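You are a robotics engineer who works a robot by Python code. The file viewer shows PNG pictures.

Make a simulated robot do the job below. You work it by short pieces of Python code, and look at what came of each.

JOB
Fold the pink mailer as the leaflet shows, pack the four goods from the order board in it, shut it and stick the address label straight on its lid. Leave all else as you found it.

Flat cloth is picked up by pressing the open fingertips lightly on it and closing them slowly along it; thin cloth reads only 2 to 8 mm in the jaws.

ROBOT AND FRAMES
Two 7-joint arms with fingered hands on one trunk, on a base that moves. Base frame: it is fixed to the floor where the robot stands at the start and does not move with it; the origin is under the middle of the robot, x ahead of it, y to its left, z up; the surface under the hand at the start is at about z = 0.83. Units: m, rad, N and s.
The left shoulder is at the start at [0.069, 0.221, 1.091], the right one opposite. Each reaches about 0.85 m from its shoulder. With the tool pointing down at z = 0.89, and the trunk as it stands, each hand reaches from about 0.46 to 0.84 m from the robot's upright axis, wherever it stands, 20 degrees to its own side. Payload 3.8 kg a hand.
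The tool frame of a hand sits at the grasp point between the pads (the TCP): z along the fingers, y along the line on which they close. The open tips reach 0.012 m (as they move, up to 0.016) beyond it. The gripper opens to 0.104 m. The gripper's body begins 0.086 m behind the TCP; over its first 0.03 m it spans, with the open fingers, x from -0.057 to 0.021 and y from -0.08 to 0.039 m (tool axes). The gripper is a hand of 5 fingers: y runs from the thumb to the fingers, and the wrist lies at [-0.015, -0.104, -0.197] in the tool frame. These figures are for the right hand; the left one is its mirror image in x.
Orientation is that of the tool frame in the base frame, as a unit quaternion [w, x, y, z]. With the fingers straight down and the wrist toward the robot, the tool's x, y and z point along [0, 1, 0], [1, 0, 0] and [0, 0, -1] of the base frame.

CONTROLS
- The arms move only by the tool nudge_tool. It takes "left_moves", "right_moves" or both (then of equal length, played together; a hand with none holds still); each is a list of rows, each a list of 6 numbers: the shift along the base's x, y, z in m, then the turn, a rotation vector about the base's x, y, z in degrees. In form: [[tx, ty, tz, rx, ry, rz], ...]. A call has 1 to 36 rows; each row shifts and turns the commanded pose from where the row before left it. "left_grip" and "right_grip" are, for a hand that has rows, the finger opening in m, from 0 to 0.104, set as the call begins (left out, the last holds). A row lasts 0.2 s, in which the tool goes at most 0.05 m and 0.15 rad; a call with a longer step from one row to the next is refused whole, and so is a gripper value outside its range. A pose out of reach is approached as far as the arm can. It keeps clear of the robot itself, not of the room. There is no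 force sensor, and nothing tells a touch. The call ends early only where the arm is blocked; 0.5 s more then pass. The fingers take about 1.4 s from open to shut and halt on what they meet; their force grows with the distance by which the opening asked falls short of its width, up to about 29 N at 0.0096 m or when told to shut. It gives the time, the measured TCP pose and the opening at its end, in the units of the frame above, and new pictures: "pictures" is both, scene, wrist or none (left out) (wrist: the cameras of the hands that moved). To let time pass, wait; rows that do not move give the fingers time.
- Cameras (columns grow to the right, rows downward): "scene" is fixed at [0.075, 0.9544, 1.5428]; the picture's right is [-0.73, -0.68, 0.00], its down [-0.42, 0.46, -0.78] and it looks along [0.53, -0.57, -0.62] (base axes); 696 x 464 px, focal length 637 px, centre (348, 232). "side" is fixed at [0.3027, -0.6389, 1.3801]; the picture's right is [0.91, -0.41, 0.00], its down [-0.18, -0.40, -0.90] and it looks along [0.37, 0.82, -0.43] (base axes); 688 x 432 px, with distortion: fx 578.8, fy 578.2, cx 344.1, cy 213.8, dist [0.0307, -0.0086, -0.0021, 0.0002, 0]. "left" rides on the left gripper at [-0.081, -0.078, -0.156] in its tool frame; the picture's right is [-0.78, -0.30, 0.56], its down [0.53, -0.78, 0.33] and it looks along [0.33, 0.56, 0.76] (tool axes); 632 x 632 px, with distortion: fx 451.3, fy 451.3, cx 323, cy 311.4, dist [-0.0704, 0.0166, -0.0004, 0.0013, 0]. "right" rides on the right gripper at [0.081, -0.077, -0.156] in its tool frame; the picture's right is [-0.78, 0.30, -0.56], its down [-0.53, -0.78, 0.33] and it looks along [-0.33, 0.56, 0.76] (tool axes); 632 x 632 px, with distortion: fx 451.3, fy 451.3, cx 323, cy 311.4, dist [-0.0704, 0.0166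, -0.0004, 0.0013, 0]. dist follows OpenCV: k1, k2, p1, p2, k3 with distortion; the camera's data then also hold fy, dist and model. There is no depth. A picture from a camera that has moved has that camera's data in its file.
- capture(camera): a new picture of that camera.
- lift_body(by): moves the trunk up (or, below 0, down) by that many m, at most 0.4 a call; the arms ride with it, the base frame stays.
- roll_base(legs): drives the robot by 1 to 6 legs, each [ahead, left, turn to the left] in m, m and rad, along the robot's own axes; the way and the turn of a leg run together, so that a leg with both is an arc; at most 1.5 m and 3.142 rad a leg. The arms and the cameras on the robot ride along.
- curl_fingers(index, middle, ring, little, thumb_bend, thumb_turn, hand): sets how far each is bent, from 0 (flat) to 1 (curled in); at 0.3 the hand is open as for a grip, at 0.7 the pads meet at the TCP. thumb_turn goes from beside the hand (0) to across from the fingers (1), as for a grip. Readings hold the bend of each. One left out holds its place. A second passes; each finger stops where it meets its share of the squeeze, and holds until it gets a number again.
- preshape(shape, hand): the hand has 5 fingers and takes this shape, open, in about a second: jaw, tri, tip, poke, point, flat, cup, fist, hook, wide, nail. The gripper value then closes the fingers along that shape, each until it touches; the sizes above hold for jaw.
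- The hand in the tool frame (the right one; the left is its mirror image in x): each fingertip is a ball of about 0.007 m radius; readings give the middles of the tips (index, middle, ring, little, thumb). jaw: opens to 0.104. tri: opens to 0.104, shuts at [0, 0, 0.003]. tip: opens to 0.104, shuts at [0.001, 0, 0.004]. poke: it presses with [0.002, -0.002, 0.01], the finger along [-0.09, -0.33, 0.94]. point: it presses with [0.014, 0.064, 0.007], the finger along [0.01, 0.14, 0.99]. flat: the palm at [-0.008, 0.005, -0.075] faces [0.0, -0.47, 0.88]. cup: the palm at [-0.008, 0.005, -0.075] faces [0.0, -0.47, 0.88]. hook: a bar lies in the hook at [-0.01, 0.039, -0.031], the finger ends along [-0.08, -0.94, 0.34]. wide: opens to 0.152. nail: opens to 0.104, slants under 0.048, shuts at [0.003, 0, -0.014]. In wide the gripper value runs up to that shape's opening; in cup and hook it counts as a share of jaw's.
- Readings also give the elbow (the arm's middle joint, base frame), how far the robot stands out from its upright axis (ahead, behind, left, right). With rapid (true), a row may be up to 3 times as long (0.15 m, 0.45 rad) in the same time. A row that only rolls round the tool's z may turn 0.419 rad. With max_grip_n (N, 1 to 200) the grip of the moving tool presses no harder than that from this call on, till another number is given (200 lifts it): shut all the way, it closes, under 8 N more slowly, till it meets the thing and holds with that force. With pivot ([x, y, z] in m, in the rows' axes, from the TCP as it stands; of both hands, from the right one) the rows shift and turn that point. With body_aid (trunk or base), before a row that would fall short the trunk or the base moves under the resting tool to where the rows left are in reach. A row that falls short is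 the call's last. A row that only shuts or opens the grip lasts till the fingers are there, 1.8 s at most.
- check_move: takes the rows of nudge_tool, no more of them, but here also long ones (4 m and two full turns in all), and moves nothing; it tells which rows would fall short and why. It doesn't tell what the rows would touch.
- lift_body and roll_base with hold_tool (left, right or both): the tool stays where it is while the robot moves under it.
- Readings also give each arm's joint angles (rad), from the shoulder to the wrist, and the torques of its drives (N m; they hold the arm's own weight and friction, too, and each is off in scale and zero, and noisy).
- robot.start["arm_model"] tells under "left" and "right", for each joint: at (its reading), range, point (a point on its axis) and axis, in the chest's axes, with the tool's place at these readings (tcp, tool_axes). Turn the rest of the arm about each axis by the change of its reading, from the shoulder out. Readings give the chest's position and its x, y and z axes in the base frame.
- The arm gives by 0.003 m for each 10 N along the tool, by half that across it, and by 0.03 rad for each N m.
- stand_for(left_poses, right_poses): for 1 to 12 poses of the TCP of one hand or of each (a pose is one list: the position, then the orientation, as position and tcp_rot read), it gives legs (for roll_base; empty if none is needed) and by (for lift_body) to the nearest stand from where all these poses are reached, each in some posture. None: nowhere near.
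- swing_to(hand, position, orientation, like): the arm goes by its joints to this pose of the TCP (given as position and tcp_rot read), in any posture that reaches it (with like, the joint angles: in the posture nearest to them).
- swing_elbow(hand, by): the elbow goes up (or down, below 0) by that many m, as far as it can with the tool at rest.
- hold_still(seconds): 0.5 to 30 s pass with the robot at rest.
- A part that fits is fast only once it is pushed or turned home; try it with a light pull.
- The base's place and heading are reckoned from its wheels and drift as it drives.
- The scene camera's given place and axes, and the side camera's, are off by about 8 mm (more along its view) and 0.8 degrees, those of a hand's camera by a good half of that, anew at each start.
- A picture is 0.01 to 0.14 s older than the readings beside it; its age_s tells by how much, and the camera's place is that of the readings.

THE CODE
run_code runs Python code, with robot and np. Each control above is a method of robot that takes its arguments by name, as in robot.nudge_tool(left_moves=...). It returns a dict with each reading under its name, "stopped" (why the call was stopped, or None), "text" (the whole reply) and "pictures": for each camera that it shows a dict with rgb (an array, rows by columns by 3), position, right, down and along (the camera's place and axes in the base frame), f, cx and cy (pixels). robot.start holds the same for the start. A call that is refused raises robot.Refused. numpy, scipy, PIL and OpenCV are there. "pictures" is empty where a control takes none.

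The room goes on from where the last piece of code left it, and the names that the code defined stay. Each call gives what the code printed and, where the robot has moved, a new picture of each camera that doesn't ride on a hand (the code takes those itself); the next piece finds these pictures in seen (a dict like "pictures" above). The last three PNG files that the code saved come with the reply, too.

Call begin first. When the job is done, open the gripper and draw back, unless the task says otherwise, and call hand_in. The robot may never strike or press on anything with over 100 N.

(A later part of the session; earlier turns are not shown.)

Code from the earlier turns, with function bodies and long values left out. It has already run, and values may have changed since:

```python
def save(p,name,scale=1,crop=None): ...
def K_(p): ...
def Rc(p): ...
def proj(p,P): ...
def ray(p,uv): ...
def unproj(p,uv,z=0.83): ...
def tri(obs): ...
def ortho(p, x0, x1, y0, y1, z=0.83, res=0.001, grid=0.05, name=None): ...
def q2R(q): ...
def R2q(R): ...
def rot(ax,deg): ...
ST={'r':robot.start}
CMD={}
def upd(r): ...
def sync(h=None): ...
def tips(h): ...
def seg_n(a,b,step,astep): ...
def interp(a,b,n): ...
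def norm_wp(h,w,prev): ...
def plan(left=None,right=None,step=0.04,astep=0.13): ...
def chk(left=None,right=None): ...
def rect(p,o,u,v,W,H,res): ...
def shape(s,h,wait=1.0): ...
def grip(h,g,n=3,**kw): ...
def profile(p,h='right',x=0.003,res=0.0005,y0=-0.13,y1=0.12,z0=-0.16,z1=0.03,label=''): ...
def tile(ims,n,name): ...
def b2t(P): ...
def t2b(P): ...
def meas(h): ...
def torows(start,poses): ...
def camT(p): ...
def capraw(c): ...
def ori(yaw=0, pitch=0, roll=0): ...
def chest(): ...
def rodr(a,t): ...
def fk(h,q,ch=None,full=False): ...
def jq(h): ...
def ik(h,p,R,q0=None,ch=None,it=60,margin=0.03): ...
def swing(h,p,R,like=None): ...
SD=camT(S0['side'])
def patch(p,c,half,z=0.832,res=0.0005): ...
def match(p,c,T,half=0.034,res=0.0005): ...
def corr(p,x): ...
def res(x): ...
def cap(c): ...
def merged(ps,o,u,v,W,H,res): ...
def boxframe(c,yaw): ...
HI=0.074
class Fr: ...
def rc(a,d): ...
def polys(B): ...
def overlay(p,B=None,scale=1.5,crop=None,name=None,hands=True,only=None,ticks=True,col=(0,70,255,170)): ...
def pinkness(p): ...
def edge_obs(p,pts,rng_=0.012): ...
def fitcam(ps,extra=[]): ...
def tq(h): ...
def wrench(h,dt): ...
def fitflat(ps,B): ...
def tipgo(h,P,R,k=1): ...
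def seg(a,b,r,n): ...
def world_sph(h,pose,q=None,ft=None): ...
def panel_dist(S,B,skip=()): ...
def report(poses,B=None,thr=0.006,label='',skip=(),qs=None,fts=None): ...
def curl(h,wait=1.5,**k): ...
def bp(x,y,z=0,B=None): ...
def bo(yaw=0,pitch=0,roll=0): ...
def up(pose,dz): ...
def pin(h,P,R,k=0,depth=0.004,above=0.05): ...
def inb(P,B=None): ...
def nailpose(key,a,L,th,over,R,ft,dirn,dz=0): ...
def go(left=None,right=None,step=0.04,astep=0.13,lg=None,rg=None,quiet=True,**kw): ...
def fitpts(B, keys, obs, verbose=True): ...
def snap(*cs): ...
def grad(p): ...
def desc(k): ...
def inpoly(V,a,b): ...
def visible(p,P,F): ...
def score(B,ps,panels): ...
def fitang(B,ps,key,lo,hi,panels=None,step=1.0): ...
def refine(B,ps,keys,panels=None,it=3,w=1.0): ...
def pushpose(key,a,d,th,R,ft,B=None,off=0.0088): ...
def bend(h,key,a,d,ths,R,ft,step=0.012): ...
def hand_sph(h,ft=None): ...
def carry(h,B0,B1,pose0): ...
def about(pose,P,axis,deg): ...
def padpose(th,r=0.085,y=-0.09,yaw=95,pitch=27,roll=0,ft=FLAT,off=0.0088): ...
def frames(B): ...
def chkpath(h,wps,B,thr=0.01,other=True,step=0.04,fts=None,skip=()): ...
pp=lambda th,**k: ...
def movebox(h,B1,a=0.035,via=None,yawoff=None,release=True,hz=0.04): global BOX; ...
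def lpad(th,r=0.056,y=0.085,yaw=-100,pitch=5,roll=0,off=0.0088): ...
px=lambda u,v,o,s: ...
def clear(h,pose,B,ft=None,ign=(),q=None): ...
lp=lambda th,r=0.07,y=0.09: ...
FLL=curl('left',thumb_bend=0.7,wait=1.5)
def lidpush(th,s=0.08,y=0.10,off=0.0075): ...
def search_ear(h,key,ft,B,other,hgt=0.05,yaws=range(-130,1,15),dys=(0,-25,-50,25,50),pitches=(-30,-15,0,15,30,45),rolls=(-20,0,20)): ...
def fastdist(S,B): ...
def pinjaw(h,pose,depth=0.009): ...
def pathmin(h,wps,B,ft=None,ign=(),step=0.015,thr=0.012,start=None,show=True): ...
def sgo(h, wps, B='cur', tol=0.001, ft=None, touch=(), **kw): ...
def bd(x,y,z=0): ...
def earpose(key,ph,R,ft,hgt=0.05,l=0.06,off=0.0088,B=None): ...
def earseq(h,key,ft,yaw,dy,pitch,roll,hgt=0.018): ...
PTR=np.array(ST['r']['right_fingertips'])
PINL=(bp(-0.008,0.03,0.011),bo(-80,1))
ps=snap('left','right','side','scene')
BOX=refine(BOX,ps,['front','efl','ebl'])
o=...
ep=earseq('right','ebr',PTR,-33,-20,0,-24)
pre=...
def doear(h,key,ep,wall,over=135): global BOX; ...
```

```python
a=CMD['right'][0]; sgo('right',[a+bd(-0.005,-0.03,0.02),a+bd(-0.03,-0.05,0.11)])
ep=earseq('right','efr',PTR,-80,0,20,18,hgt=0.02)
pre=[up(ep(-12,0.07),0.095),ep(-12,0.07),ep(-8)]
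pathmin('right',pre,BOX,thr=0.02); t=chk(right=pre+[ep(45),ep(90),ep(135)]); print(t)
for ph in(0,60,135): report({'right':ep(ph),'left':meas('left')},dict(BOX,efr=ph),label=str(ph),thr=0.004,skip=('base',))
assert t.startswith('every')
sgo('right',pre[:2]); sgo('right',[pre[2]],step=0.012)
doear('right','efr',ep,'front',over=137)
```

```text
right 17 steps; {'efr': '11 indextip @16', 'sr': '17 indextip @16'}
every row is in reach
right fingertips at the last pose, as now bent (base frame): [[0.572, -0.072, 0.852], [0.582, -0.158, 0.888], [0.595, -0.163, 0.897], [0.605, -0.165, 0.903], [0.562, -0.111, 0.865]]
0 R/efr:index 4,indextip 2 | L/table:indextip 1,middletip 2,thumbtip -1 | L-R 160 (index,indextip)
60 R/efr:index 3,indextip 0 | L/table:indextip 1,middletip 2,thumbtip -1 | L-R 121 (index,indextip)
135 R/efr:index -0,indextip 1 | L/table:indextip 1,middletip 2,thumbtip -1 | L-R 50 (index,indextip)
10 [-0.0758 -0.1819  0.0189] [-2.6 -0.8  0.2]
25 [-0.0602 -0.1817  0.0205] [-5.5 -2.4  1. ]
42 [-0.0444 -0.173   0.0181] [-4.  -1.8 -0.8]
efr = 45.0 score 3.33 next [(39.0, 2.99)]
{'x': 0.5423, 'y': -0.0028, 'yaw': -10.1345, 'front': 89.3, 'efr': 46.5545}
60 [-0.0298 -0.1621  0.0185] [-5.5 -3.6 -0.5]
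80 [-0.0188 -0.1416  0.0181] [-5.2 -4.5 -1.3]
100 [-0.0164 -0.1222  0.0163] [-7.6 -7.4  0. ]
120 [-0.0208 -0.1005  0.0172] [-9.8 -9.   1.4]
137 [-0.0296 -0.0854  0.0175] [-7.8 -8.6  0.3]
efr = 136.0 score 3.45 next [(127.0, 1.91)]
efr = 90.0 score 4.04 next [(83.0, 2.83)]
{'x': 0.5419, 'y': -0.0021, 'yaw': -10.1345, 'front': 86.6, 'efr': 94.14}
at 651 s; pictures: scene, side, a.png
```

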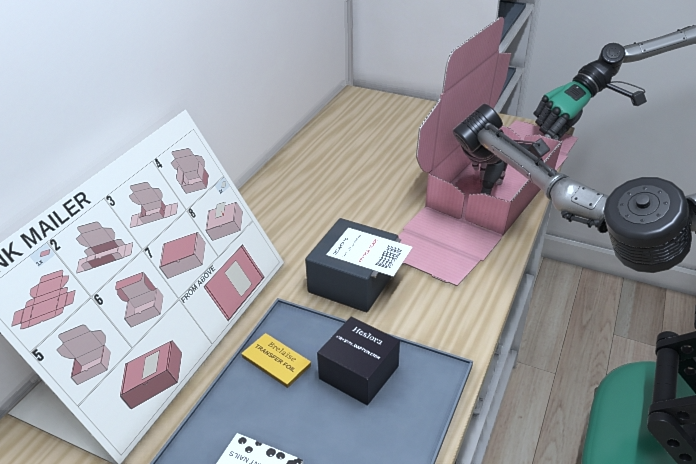

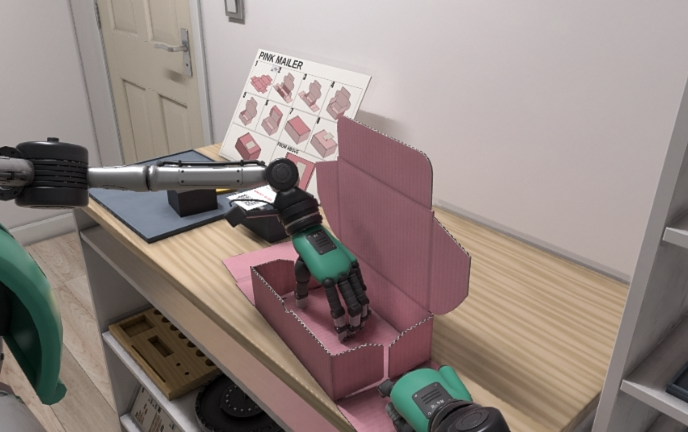

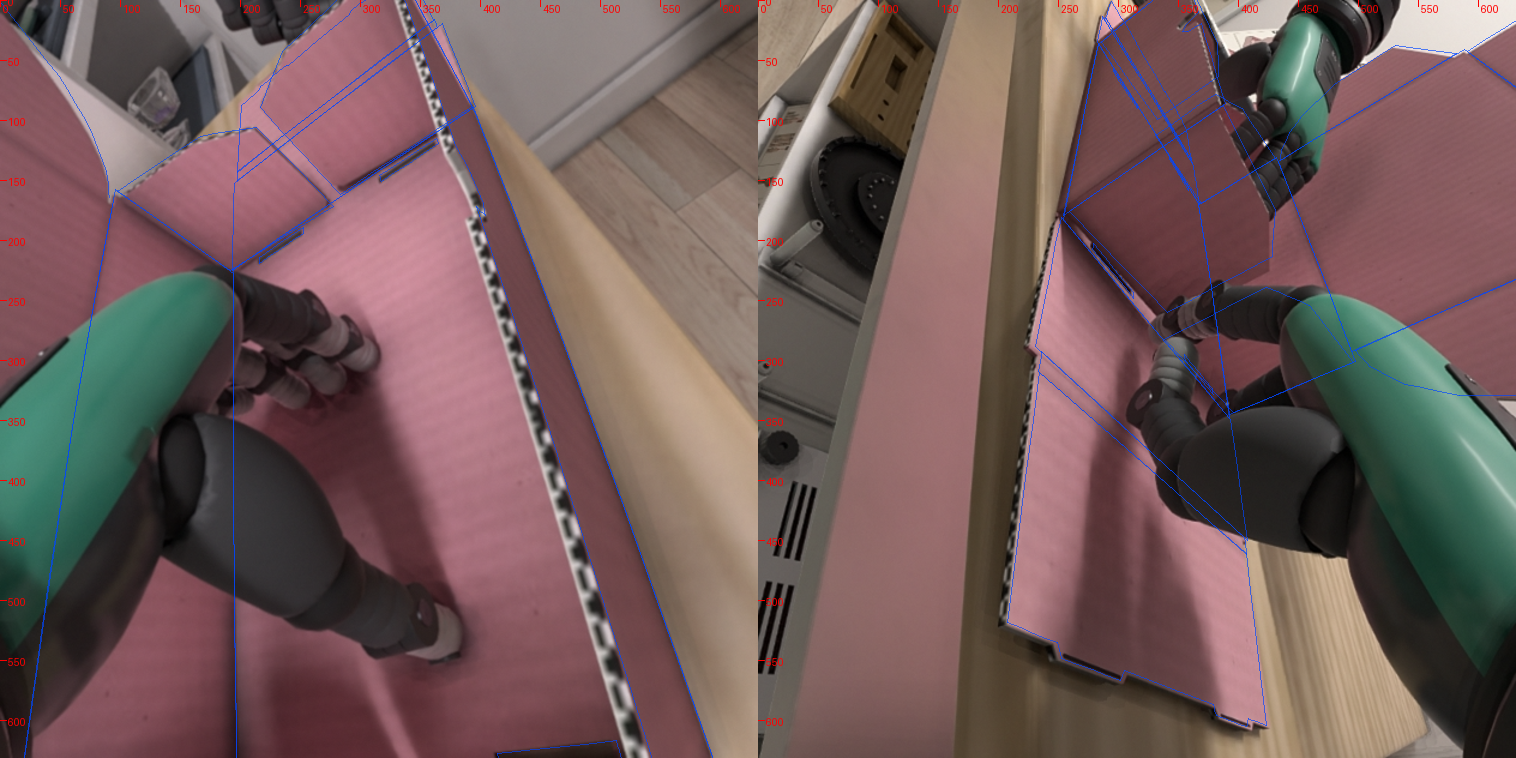

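```python
a=CMD['right'][0]; sgo('right',[a+bd(0,-0.04,0.02),a+bd(0.0,-0.06,0.14)])
def lidpushR(th,s=0.07,y=-0.09,off=0.0085):
    R=bo(45,30); f=frames(dict(BOX,back=th))['lid']; return (f.P(y,s,off)-R@PTR[0],R)
for th in(100,90,70): report({'right':lidpushR(th),'left':meas('left')},dict(BOX,back=min(th,93)),label=str(th),thr=0.004,skip=('base',))
t=chk(right=[lidpushR(102),lidpushR(70)]); print(t); assert t.startswith('every')
sgo('right',[lidpushR(102)]); go(right=[lidpushR(t_) for t_ in(92,82,72)],step=0.01)
ps=snap('side','scene'); B2=fitang(BOX,ps,'back',60,95,panels=['lid','wl','wr','tuck'])
go(right=[lidpushR(t_) for t_ in(80,88,96,104)],step=0.008)
ps=snap('left','right','side','scene'); BOX=fitang(BOX,ps,'back',75,100,step=0.5); BOX=refine(BOX,ps,['x','y','yaw','back','lid','front'])
tile([overlay(ps[0],BOX,1.2),overlay(ps[1],BOX,1.2)],2,'a.png')
```

```text
100 L/table:indextip 1,middletip 2,thumbtip -1 | L-R 95 (palm,indextip)
90 R/lid:index 3,indextip 2 | L/table:indextip 1,middletip 2,thumbtip -1 | L-R 101 (palm,indextip)
70 R/lid:indextip 1 | L/table:indextip 1,middletip 2,thumbtip -1 | L-R 122 (palm,indextip)
every row is in reach
right fingertips at the last pose, as now bent (base frame): [[0.721, -0.054, 0.976], [0.686, -0.14, 0.991], [0.695, -0.153, 0.995], [0.704, -0.162, 0.997], [0.693, -0.085, 0.984]]
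back = 71.0 score 14.43 next [(89.0, 3.37)]
back = 83.5 score 25.19 next [(88.5, 12.53)]
{'x': 0.5419, 'y': -0.0019, 'yaw': -10.1345, 'back': 83.5, 'lid': 0.45, 'front': 86.6}
at 660 s; pictures: scene, side, a.png
```

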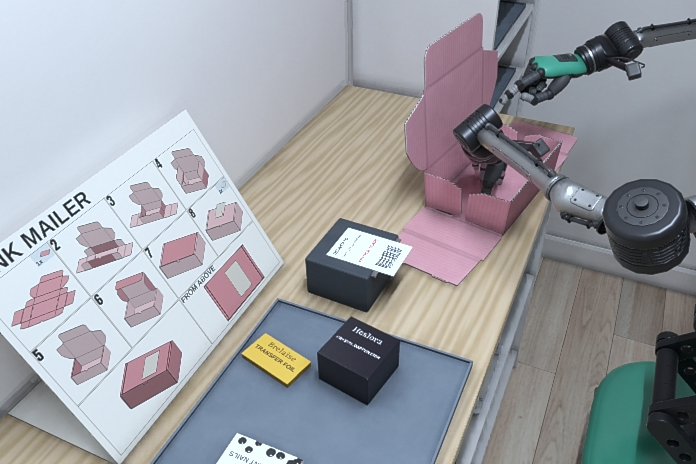

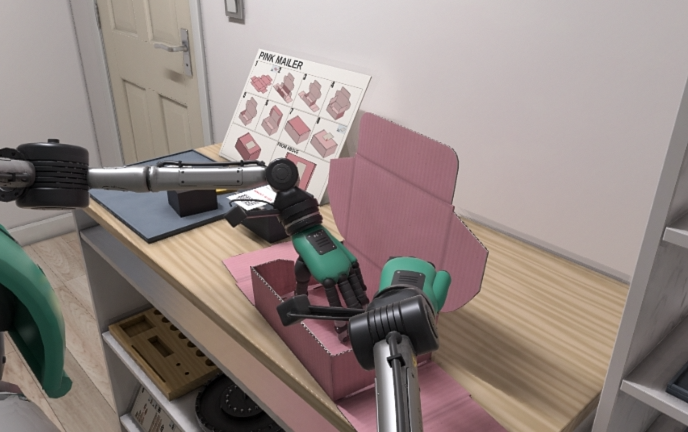

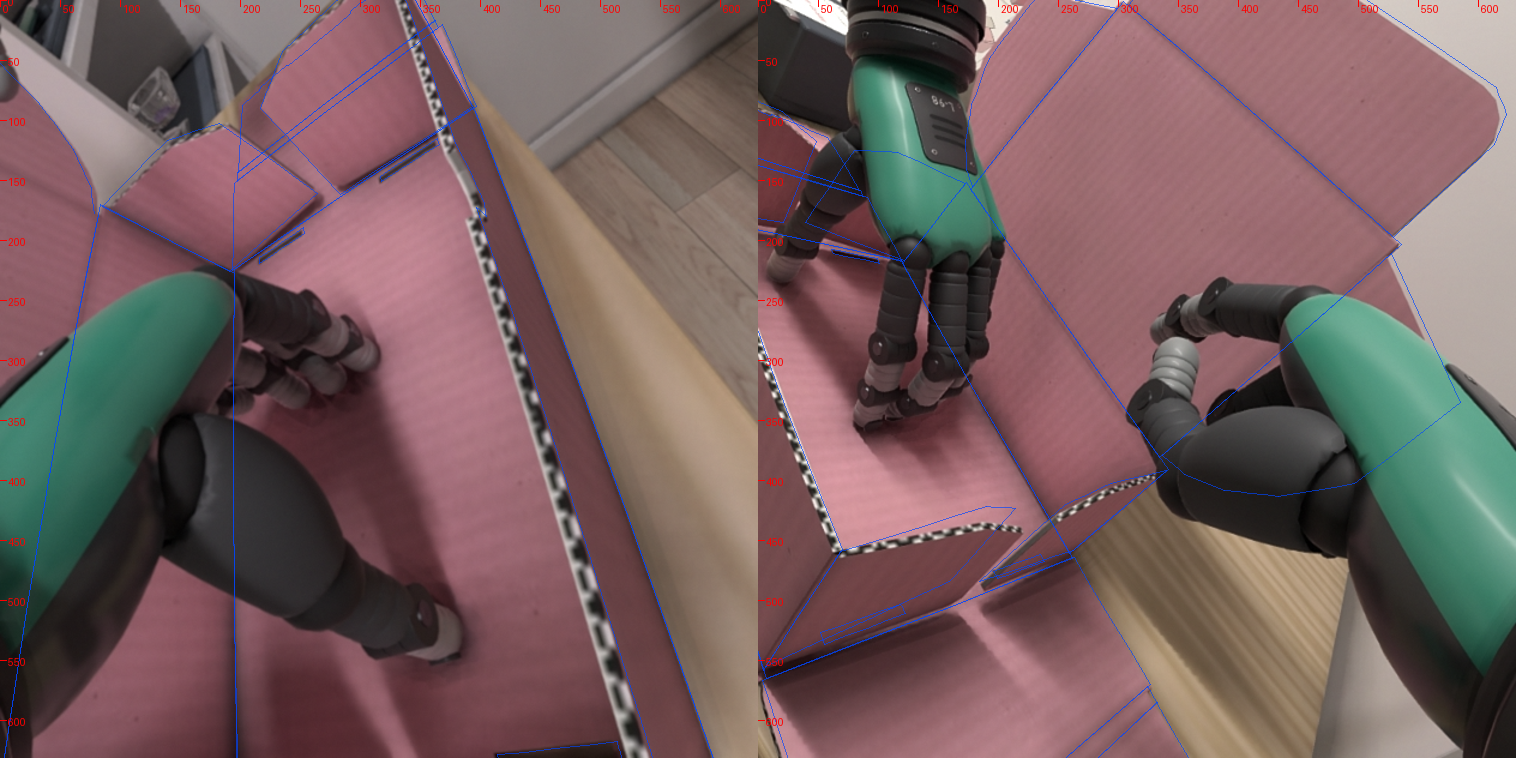

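```python
BOX=refine(BOX,ps,['efr','ebr','efl','ebl'],w=1.5)
a=CMD['right'][0]; sgo('right',[a+bd(-0.05,-0.12,-0.0)])
go(left=[up(PINL,0.012)],step=0.01); grip('left',0.05,4)
PINL=(bp(-0.01,0.062,0.011),bo(-88,0)); sgo('left',[up(PINL,0.01)],touch=('base',)); go(left=[up(PINL,-0.018)],step=0.004)
shape('nail','right',1.0); grip('right',0.04,6); NR=curl('right',index=1.0,middle=1.0,ring=1.0,little=1.0,wait=2); print(NR)
ps=snap('left','right','side','scene'); BOX=refine(BOX,ps,['x','y','yaw'])
def sidenail(k,ph,over,ft,dz=0,a=0.0):
    sg=1 if k=='l' else -1; R=bo(-90*sg,0); f=frames(dict(BOX,**{'p'+k:ph/2,'i'+k:ph/2}))['i'+k]
    c=f.P(a,HI-over,-0.001)+bd(0,sg*0.006,0.0055+dz); return (c-R@ft,R)
pre=[up(sidenail('r',0,-0.008,NR[4]),0.08),sidenail('r',0,-0.008,NR[4],0.005)]
pathmin('right',pre,BOX,thr=0.02); t=chk(right=pre+[sidenail('r',60,0,NR[4])]); print(t); assert t.startswith('every')
sgo('right',pre[:1]); sgo('right',pre[1:],step=0.02,touch=('ir',)); t0=tq('right')
go(right=[sidenail('r',0,-0.008,NR[4],-0.003),sidenail('r',0,0.006,NR[4],-0.003)],step=0.003)
print(inb(tips('right')[4]),np.round(wrench('right',tq('right')-t0),1)); ims=[]
for ph in(5,12,22,35):
    go(right=[sidenail('r',ph,0.007,NR[4])],step=0.002); print(ph,inb(tips('right')[4]),np.round(wrench('right',tq('right')-t0),1))
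    if ph in(12,35): ims.append(overlay(cap('right'),dict(BOX,pr=ph/2,ir=ph/2),1.2))
tile(ims,2,'a.png')
```

```text
{'efr': 86.94, 'ebr': 89.6545, 'efl': 85.1432, 'ebl': 92.1864}
left at [0.5425 0.0609 0.8454] err mm [-0.4  0.  17.2] rot err [-0.1  0.   0.2] gap 0.0508
[[ 0.0058 -0.0062 -0.058 ]
 [-0.0101 -0.0074 -0.0569]
 [-0.0247 -0.0101 -0.0622]
 [-0.0364 -0.0093 -0.0675]
 [ 0.0009 -0.0283 -0.0149]]
{'x': 0.5419, 'y': -0.0013, 'yaw': -10.4982}
right 13 steps; {'table': '5 thumbtip @12', 'ir': '10 thumbtip @12'}
every row is in reach
right fingertips at the last pose, as now bent (base frame): [[0.614, -0.212, 0.952], [0.63, -0.211, 0.951], [0.646, -0.212, 0.956], [0.656, -0.21, 0.961], [0.622, -0.233, 0.909]]
right at [ 0.4984 -0.2601  0.8228] err mm [ 2.4 -6.3  1. ] rot err [-0.3 -0.7  0.1] gap 0.0348
[ 0.0033 -0.2918  0.0007] [-1.1 -7.4  3.8]
right at [ 0.4977 -0.2577  0.8303] err mm [ 1.5 -5.  -0.7] rot err [-0.1 -0.7  0.1] gap 0.0359
5 [ 0.0019 -0.2913  0.0089] [-0.1 -6.6 -0.9]
right at [ 0.4986 -0.2563  0.8388] err mm [ 2.1 -4.7 -0.8] rot err [-0.  -0.6  0.1] gap 0.0361
12 [ 0.0019 -0.2891  0.018 ] [-1.8 -6.8  0.1]
right at [ 0.499  -0.253   0.8514] err mm [ 2.  -4.7 -0.2] rot err [-0.1 -0.7  0.1] gap 0.0359
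22 [ 0.0029 -0.2859  0.03  ] [-0.9 -7.2  0.8]
right at [ 0.5014 -0.2467  0.8672] err mm [ 3.  -5.6  1.2] rot err [-0.1 -0.7  0.1] gap 0.035
35 [ 0.0036 -0.2792  0.0457] [-4.  -8.3  4.3]
at 688 s; pictures: scene, side, a.png
```

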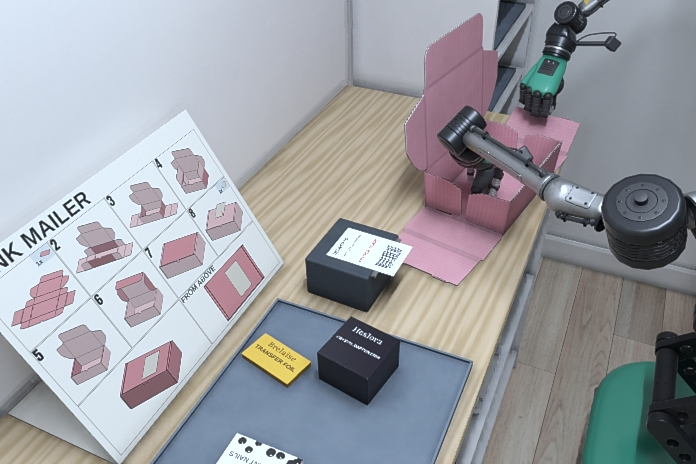

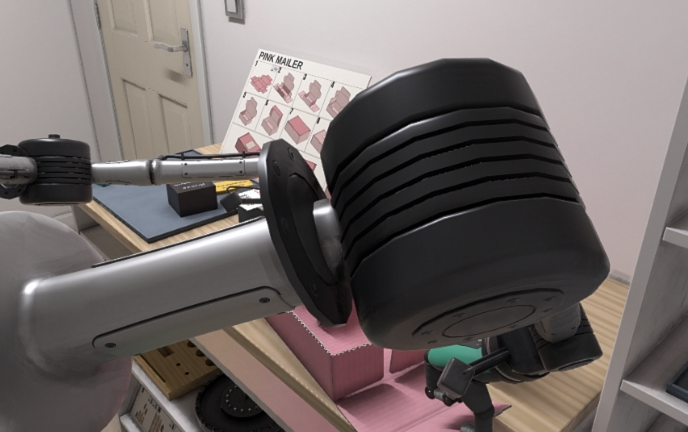

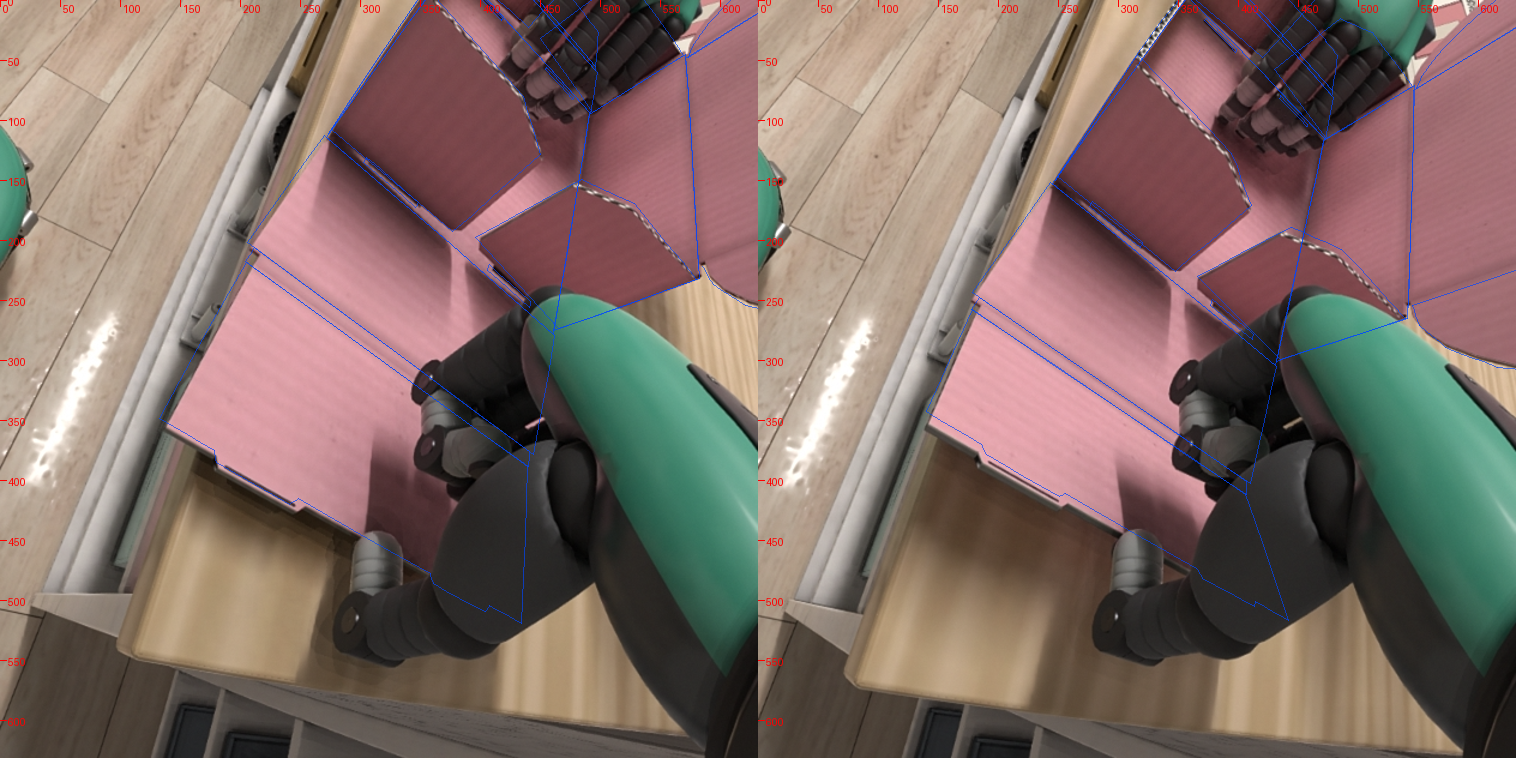

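```python
for ph in(46,56,64):
    go(right=[sidenail('r',ph,0.006,NR[4])],step=0.004)
a=CMD['right'][0]; go(right=[a+bd(0,-0.012,0.010),a+bd(0,-0.05,0.02)],step=0.012)
def fitside(B,ps,k,ths,phs):
    best=[]
    for th in ths:
        for ph in phs: best.append((score(dict(B,**{'s'+k:th,'p'+k:ph/2,'i'+k:ph/2}),ps,['s'+k,'i'+k]),th,ph))
    best.sort(reverse=True); _,th,ph=best[0]; b2=[]
    dt=(ths[1]-ths[0]) if len(ths)>1 else 0; dp=phs[1]-phs[0]
    for t in np.linspace(th-dt,th+dt,7 if dt else 1):
        for p_ in np.linspace(ph-dp,ph+dp,7): b2.append((score(dict(B,**{'s'+k:t,'p'+k:p_/2,'i'+k:p_/2}),ps,['s'+k,'i'+k]),t,p_))
    s,th,ph=max(b2); print('side',k,'theta %.1f phi %.1f score %.2f'%(th,ph,s),[(round(float(a),2),int(b),int(c)) for a,b,c in best[:4]])
    return dict(B,**{'s'+k:float(th),'p'+k:float(ph/2),'i'+k:float(ph/2)})
ps=snap('left','right','scene'); BOX=fitside(BOX,ps,'r',np.arange(0,13,3),np.arange(6,60,3)); BOX=refine(BOX,ps,['x','y','yaw'])
tile([overlay(ps[0],BOX,1.2),overlay(ps[1],BOX,1.2)],2,'a.png'); print(b2t(ST['r']['right_elbow']),SD['position'])
```

```text
side r theta 3.0 phi 12.0 score 6.09 [(6.09, 3, 12), (5.92, 6, 6), (5.56, 0, 18), (5.0, 3, 9)]
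{'x': 0.542, 'y': -0.0014, 'yaw': -10.0982}
[ 0.226  -0.4225  1.2961] [ 0.0672 -0.5371  1.3801]
at 693 s; pictures: scene, side, a.png
```

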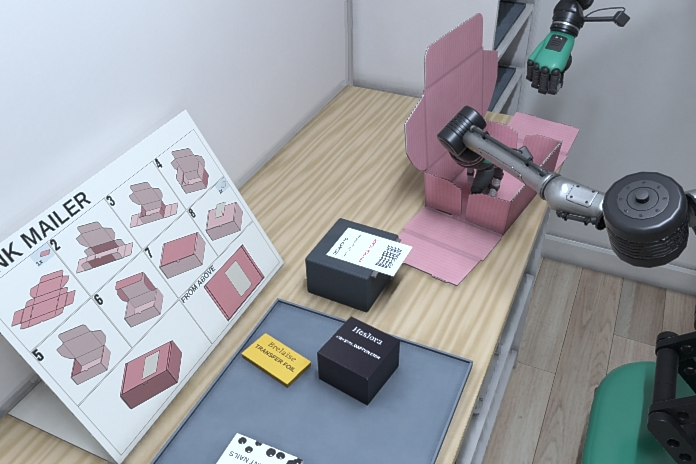

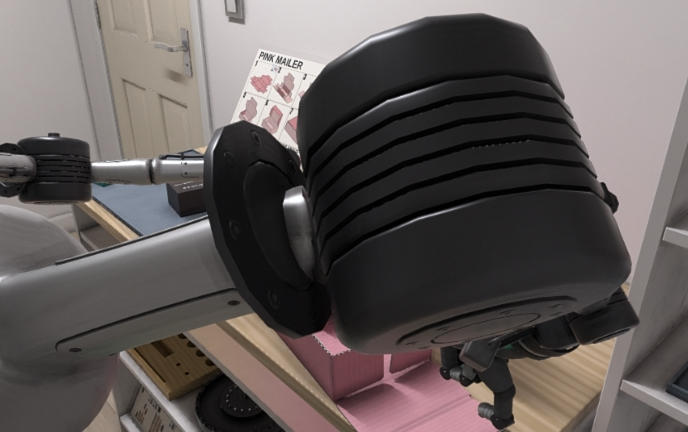

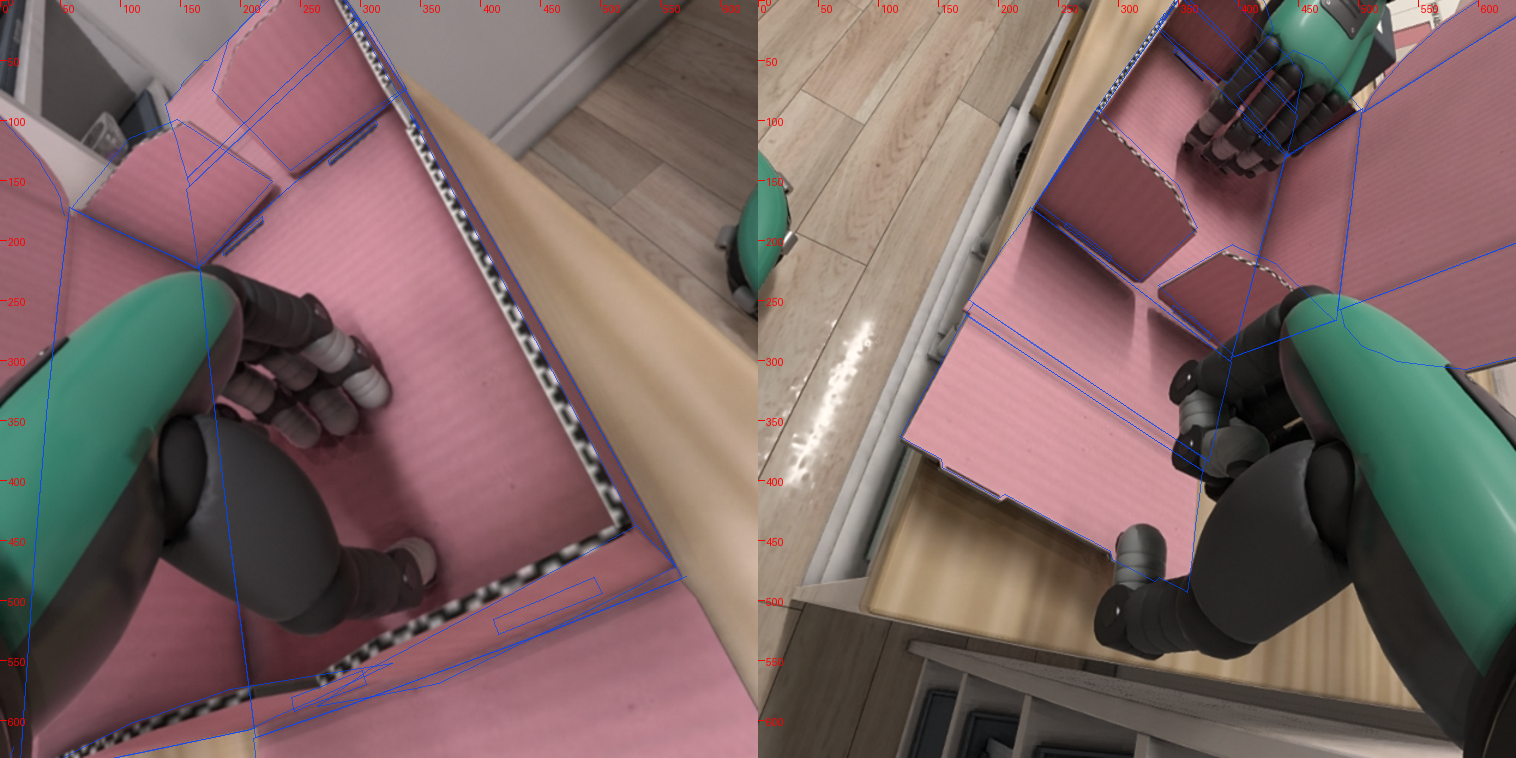

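```python
a=CMD['right'][0]; go(right=[a+bd(0,-0.09,0.03)])
shape('flat','right',1.5); FLR=np.array(ST['r']['right_fingertips']); print(FLR)
def pad(k,y,z,pitch=20,x=0.0):
    sg=1 if k=='l' else -1; ft=FLL if k=='l' else FLR; R=bo(-90*sg,pitch); return (bp(x,sg*y,z)-R@ft[1],R)
pre=[pad('r',0.33,0.06),pad('r',0.315,0.009),pad('r',0.274,0.008)]
pathmin('right',pre,BOX,thr=0.02); t=chk(right=pre+[pad('r',0.2,0.076),pad('r',0.13,0.065),pad('r',0.065,0.09,10)]); print(t); assert t.startswith('every')
sgo('right',pre[:1]); sgo('right',pre[1:],step=0.012,tol=0.0005,touch=('ir',)); t0=tq('right')
go(right=[pad('r',0.268,0.025),pad('r',0.250,0.054),pad('r',0.228,0.07),pad('r',0.205,0.072)],step=0.008)
ps=snap('left','right','scene'); B2=fitside(BOX,ps,'r',np.arange(15,60,4),np.arange(6,60,4)); print(np.round(wrench('right',tq('right')-t0),1))
tile([overlay(ps[0],B2,1.2),overlay(ps[1],B2,1.2)],2,'a.png')
```

```text
[[ 0.0115  0.0953 -0.0241]
 [-0.0102  0.1037 -0.0156]
 [-0.0326  0.0976 -0.0244]
 [-0.0545  0.0754 -0.0362]
 [ 0.0409  0.0572 -0.0465]]
right 15 steps; {'IK': '-68  @11', 'table': '3 middletip @14', 'ir': '2 index @14'}
right hand would fall short: row 2, 3, 4 (row 2: joint 1 at its end (1 is at the shoulder); short by 0.053 m and 0.0 rad; another posture of the arm reaches the last pose; with body_aid the robot looks for a place from which the rows are in reach)
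right fingertips at the last pose, as now bent (base frame): [[0.577, -0.059, 0.932], [0.599, -0.047, 0.926], [0.621, -0.051, 0.933], [0.647, -0.072, 0.941], [0.554, -0.105, 0.948]]
Traceback (most recent call last):
  File "code80", line 7, in <module>
    pathmin('right',pre,BOX,thr=0.02); t=chk(right=pre+[pad('r',0.2,0.076),pad('r',0.13,0.065),pad('r',0.065,0.09,10)]); print(t); assert t.startswith('every')
                                                                                                                                          ~~~~~~~~~~~~^^^^^^^^^
AssertionError
at 696 s; pictures: scene, side
```

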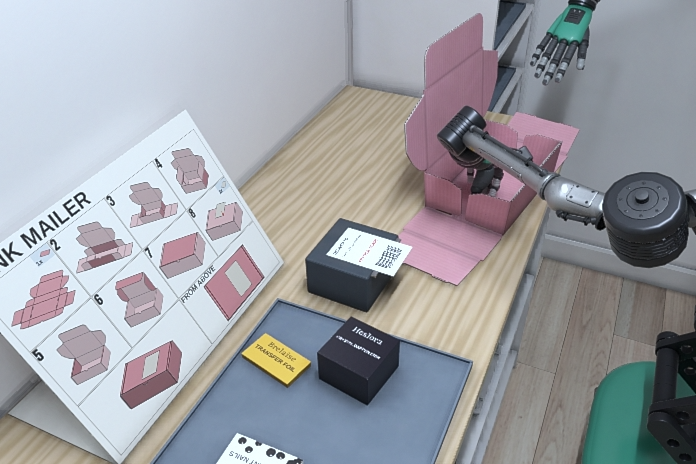

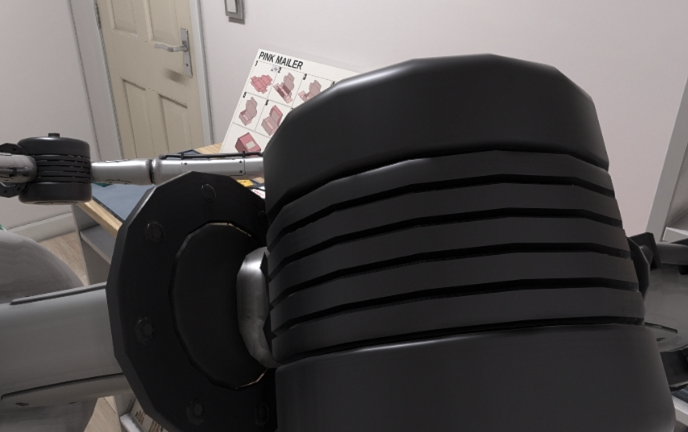

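```python
print(jq('right'),b2t(ST['r']['right_elbow']))
r=upd(robot.swing_elbow(hand='right',by=-0.2)); print(r['stopped'],jq('right'),b2t(r['right_elbow']),meas('right')[0]-CMD['right'][0])
pathmin('right',pre,BOX,thr=0.02); t=chk(right=pre+[pad('r',0.2,0.076),pad('r',0.13,0.065),pad('r',0.065,0.09,10)]); print(t)
```

```text
[-0.635  2.21   0.19   1.48  -0.208  1.011  1.389] [ 0.1852 -0.4511  1.2916]
None [-1.061  1.883  0.965  1.491 -0.78   1.176  1.733] [ 0.1548 -0.4901  1.2012] [ 0.0021 -0.0017 -0.0001]
right 15 steps; {'IK': '-50  @11', 'table': '3 middletip @14', 'ir': '2 index @14'}
right hand would fall short: row 2, 3, 4 (row 2: joint 1 at its end (1 is at the shoulder); short by 0.053 m and 0.0 rad; another posture of the arm reaches the last pose; with body_aid the robot looks for a place from which the rows are in reach)
right fingertips at the last pose, as now bent (base frame): [[0.577, -0.059, 0.933], [0.599, -0.048, 0.925], [0.621, -0.051, 0.933], [0.647, -0.072, 0.941], [0.554, -0.105, 0.948]]
at 698 s; pictures: scene, side
```

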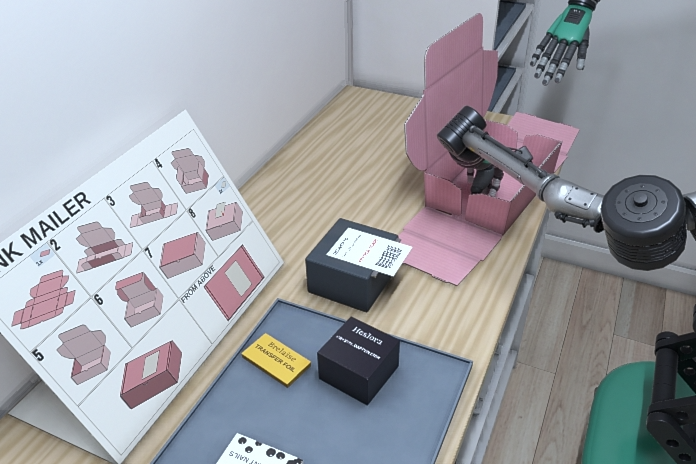

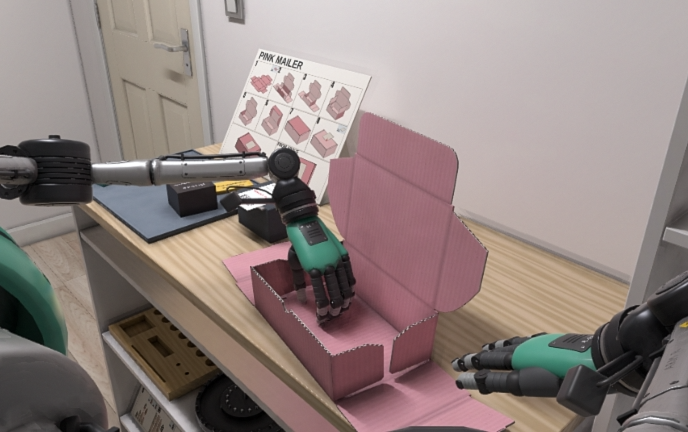

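```python
sgo('right',[(np.array([0.42,-0.36,1.04]),CMD['right'][1])])
q0=jq('right'); print(q0,'left',jq('left'))
tgt=(np.array([0.42,-0.36,1.02]),CMD['right'][1])
for seed in([1.2,1.2,-0.8,1.6,1.5,-1.4,-0.9],[0.9,1.1,-0.4,1.6,1.2,-1.6,-0.6]):
    q1,e=ik('right',*tgt,q0=seed); print(q1,e,fk('right',q1,full=True)[1][3])
    for pose in pre: print('   ',ik('right',*pose,q0=q1))
q1,e=ik('right',*tgt,q0=[1.2,1.2,-0.8,1.6,1.5,-1.4,-0.9])
for s in np.linspace(0,1,11):
    q=q0+(q1-q0)*s; pose,pts_,_=fk('right',q,full=True); c=clear('right',pose,BOX,q=q); k=min(c,key=lambda k:c[k][0]); print(round(s,1),pose[0],pts_[3],pts_[5],k,c[k])
```

```text
[-0.764  1.667  0.993  1.705 -0.902  1.415  1.955] left [ 1.19   0.442 -1.14   1.134  1.682 -1.295 -1.211]
[ 0.9922  1.4643 -0.7261  1.7195  2.1148 -1.4689 -1.139 ] 1.1947440326831133e-06 [ 0.0939 -0.5097  1.1629]
    (array([ 0.8117,  1.1622, -0.872 ,  1.0126,  2.3675, -1.4741, -1.8229]), 3.418321822045346e-06)
    (array([ 0.7877,  1.0646, -0.907 ,  0.9162,  2.3519, -1.4327, -1.9037]), 2.4868065809109074e-05)
    (array([ 0.7586,  1.0726, -0.9083,  1.0604,  2.3471, -1.3235, -1.8284]), 0.00016305562501551295)
[ 0.5467  1.2465 -0.11    1.7197  1.9093 -1.6582 -1.0497] 3.278468508117017e-05 [ 0.1082 -0.497   1.1034]
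    (array([ 0.5517,  0.9531, -0.2301,  1.0127,  1.939 , -1.6562, -1.7032]), 3.861467980064731e-06)
    (array([ 0.5589,  0.8679, -0.2666,  0.9163,  1.8837, -1.6122, -1.7945]), 2.2352196253706803e-05)
    (array([ 0.5023,  0.8509, -0.2712,  1.0594,  1.8879, -1.5261, -1.7048]), 3.27083640867692e-06)
0.0 [ 0.4221 -0.3616  1.0407] [ 0.0916 -0.5097  1.1994] [ 0.4158 -0.4669  1.2379] shelf (np.float64(0.12578695372677737), np.str_('littletip'))
0.1 [ 0.4761 -0.3196  1.093 ] [ 0.0843 -0.511   1.1985] [ 0.4093 -0.4759  1.2385] shelf (np.float64(0.10330000148871527), np.str_('littletip'))
0.2 [ 0.5289 -0.3152  1.1601] [ 0.0782 -0.512   1.1957] [ 0.4037 -0.4836  1.2373] shelf (np.float64(0.06957069185798251), np.str_('littletip'))
0.3 [ 0.5739 -0.3512  1.2161] [ 0.0736 -0.5129  1.1915] [ 0.3993 -0.4897  1.2347] shelf (np.float64(0.036415329914408365), np.str_('ringtip'))
0.4 [ 0.6049 -0.4126  1.2379] [ 0.0709 -0.5134  1.1862] [ 0.3965 -0.4936  1.231 ] shelf (np.float64(-0.004505708051038331), np.str_('middletip'))
0.5 [ 0.618  -0.4733  1.2168] [ 0.0701 -0.5136  1.1805] [ 0.3956 -0.495   1.2268] shelf (np.float64(-0.008), np.str_('middle'))
0.6 [ 0.6115 -0.5085  1.1622] [ 0.0714 -0.5134  1.1748] [ 0.3966 -0.4938  1.2226] shelf (np.float64(-0.009), np.str_('middle'))
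0.7 [ 0.5854 -0.5055  1.0958] [ 0.0747 -0.5129  1.1697] [ 0.3995 -0.4901  1.2191] shelf (np.float64(-0.008), np.str_('index'))
0.8 [ 0.5417 -0.4685  1.0413] [ 0.0798 -0.5121  1.1657] [ 0.4039 -0.4839  1.2168] shelf (np.float64(-0.0072), np.str_('middle'))
0.9 [ 0.4845 -0.4136  1.0147] [ 0.0863 -0.511   1.1633] [ 0.4094 -0.4755  1.2161] shelf (np.float64(0.044671387567058136), np.str_('littletip'))
1.0 [ 0.42 -0.36  1.02] [ 0.0939 -0.5097  1.1629] [ 0.4157 -0.4654  1.2172] shelf (np.float64(0.1275187116507017), np.str_('littletip'))
at 699 s; pictures: scene, side
```

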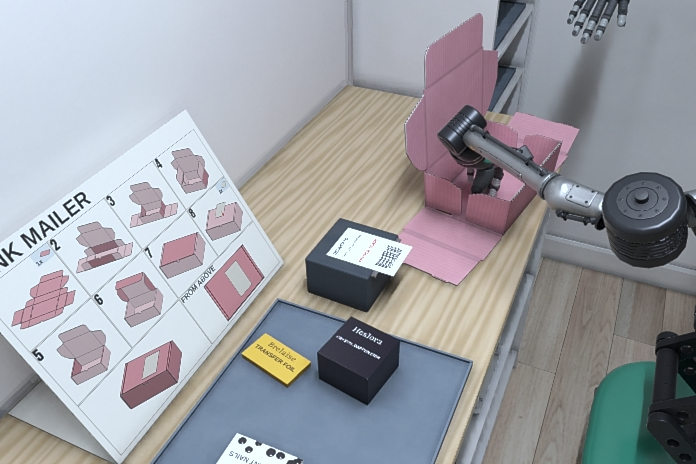

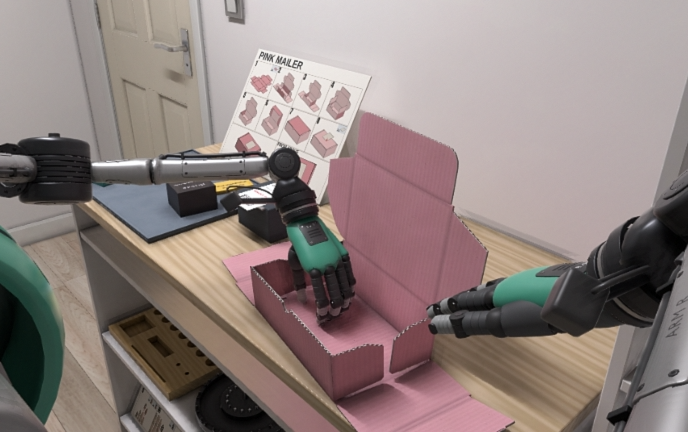

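```python
def swingplan(h,p,R,seed,n=13):
    q0,e0=ik(h,p,R); q1,e1=ik(h,p,R,q0=seed); m=(1,)
    o='left' if h=='right' else 'right'; So,No=world_sph(o,meas(o),jq(o))
    for s in np.linspace(0,1,n):
        q=q0+(q1-q0)*s; pose=fk(h,q); c=clear(h,pose,BOX,q=q); S,N=world_sph(h,pose,q); c['other']=((np.linalg.norm(S[:,None,:3]-So[None,:,:3],axis=2)-S[:,None,3]-So[None,:,3]).min(),'')
        k=min(c,key=lambda k:c[k][0])
        if c[k][0]<m[0]: m=(round(float(c[k][0]),3),k,round(s,2))
    return m,q0,q1,e0,e1
SEED=[1.2,1.2,-0.8,1.8,1.5,-1.4,-0.6]
for p,R in[([0.36,-0.30,1.06],ori(80,10)),([0.33,-0.32,1.06],ori(80,10)),([0.40,-0.22,1.10],ori(60,10)),([0.42,-0.20,1.12],ori(45,10)),([0.36,-0.26,1.10],ori(65,15))]:
    print(p,swingplan('right',np.array(p),R,SEED), chk(right=[(p,R)])[:60])
```

```text
[0.36, -0.3, 1.06] ((-0.003, 'shelf', np.float64(0.67)), array([-0.6973,  1.4335,  1.0335,  2.0092, -0.8564,  1.3879,  2.1037]), array([ 0.9536,  1.7502, -0.7447,  2.0092,  2.4695, -1.2523, -1.1836]), 8.481018469603124e-05, 1.058678187313348e-05) every row is in reach
right fingertips at the last pose, as 
[0.33, -0.32, 1.06] ((0.016, 'shelf', np.float64(0.67)), array([-0.6661,  1.299 ,  1.0697,  2.0564, -0.8923,  1.5011,  2.1115]), array([ 1.0013,  1.9033, -0.8465,  2.0563,  2.5714, -1.2551, -1.3068]), 4.963781546941895e-07, 0.00018064889715346311) every row is in reach
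right fingertips at the last pose, as 
[0.4, -0.22, 1.1] ((0.042, 'shelf', np.float64(0.75)), array([-0.6608,  1.592 ,  1.075 ,  2.1674, -1.046 ,  1.0617,  2.6888]), array([ 1.0473,  1.5384, -0.6181,  2.1673,  2.0655, -1.0904, -0.4343]), 7.812085194178912e-06, 2.7775833281183555e-06) every row is in reach
right fingertips at the last pose, as 
[0.42, -0.2, 1.12] ((0.038, 'shelf', np.float64(0.67)), array([ 0.1928,  1.9534,  0.1732,  2.2258, -0.9841,  0.725 ,  2.9672]), array([ 1.1518,  1.4207, -0.6239,  2.226 ,  1.7545, -1.1328,  0.0302]), 3.928531959613334e-06, 2.9172103779860874e-06) every row is in reach
right fingertips at the last pose, as 
[0.36, -0.26, 1.1] ((0.072, 'shelf', np.float64(0.75)), array([-0.6388,  1.3459,  1.1081,  2.1943, -0.9499,  1.2202,  2.4751]), array([ 1.0546,  1.8765, -0.762 ,  2.1942,  2.5137, -0.9911, -0.9189]), 2.8184089493533908e-05, 1.5748967474588174e-05) every row is in reach
right fingertips at the last pose, as
at 699 s; pictures: scene, side
```

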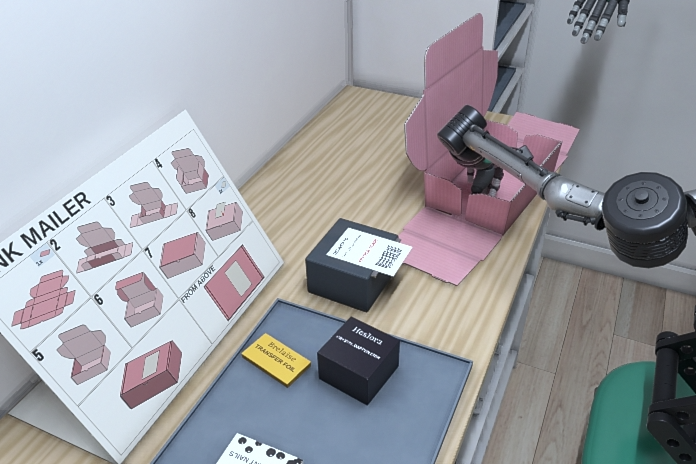

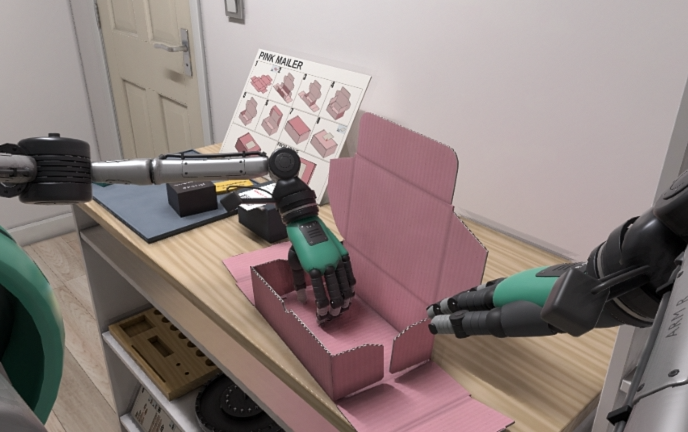

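```python
shape('fist','right',1.0)
p_,R_=np.array([0.36,-0.26,1.10]),ori(65,15)
sgo('right',[(p_,R_)])
m,q0,q1,e0,e1=swingplan('right',p_,R_,[0.9,1.3,-0.4,2.1,1.8,-1.3,-0.6]); print(m,q0,q1)
assert m[0]>0.06
for s in(0.25,0.5,0.75,1.0):
    q=q0+(q1-q0)*s; p,R=fk('right',q); swing('right',p,R,q)
shape('flat','right',1.5); FLR=np.array(ST['r']['right_fingertips'])
pre=[pad('r',0.33,0.06),pad('r',0.315,0.009),pad('r',0.276,0.008)]
pathmin('right',pre,BOX,thr=0.02); t=chk(right=pre+[pad('r',0.2,0.076),pad('r',0.13,0.065),pad('r',0.065,0.09,10)]); print(t)
```

```text
(0.101, 'shelf', np.float64(0.67)) [-0.6231  1.3439  1.0926  2.1936 -0.9534  1.2226  2.4761] [ 0.0953  1.1037  0.5416  2.1937  1.9635 -1.4841 -0.5178]
swing None [ 0.4254 -0.2249  1.2828] [-0.415  1.279  0.948  2.194 -0.255  0.552  1.766]
swing None [ 0.5032 -0.3382  1.3225] [ 0.682  2.126 -0.569  2.192  1.969  0.656  0.033]
swing None [ 0.5036 -0.3465  1.1843] [ 0.55   2.262 -0.51   2.197  1.934  0.131  0.195]
swing None [ 0.3618 -0.2605  1.0982] [-0.122  1.215  0.682  2.199  2.051 -1.361 -0.578]
right 29 steps; {'table': '3 middletip @28', 'ir': '5 middle @28'}
every row is in reach
right fingertips at the last pose, as now bent (base frame): [[0.575, -0.06, 0.929], [0.596, -0.046, 0.925], [0.619, -0.053, 0.928], [0.644, -0.072, 0.936], [0.553, -0.107, 0.944]]
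at 713 s; pictures: scene, side
```

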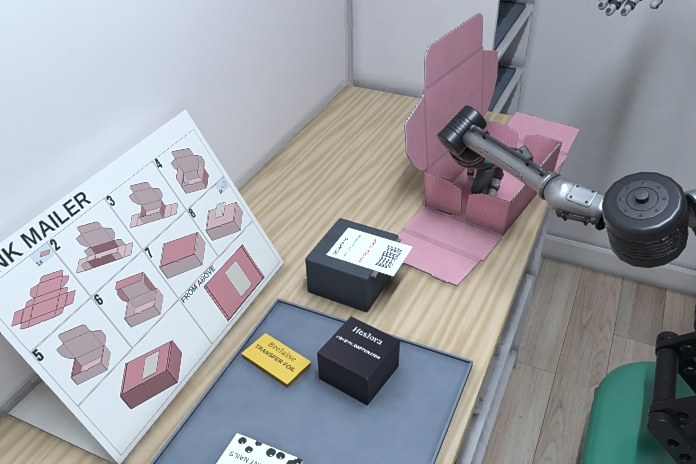

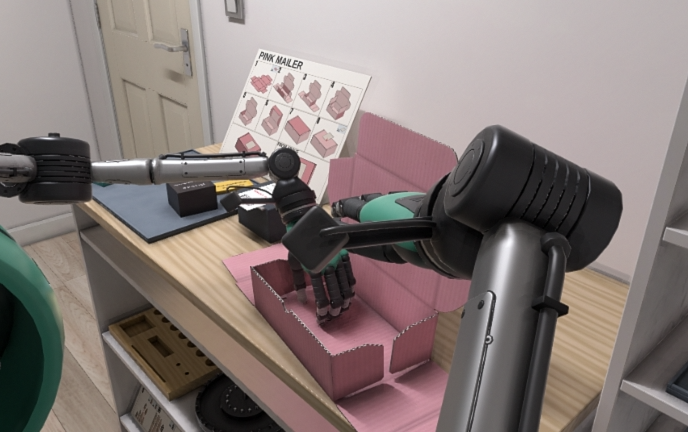

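```python
sgo('right',pre[:1]); print(jq('right')); sgo('right',pre[1:],step=0.012,tol=0.0005,touch=('ir',)); t0=tq('right')
p0=cap('right')
go(right=[pad('r',0.268,0.025),pad('r',0.250,0.054),pad('r',0.228,0.07),pad('r',0.205,0.072)],step=0.008)
ps=snap('left','right','scene','side'); B2=fitside(BOX,ps,'r',np.arange(15,60,4),np.arange(6,60,4)); print(np.round(wrench('right',tq('right')-t0),1))
tile([overlay(p0,BOX,1.2),overlay(ps[1],B2,1.2)],2,'a.png')
```

```text
[ 0.55   0.949 -0.227  1.     1.936 -1.66  -1.716]
side r theta 35.0 phi 47.3 score 11.59 [(11.46, 35, 50), (10.88, 35, 46), (10.7, 35, 54), (9.11, 39, 42)]
[-3.8 -3.6  1.5]
at 722 s; pictures: scene, side, a.png
```

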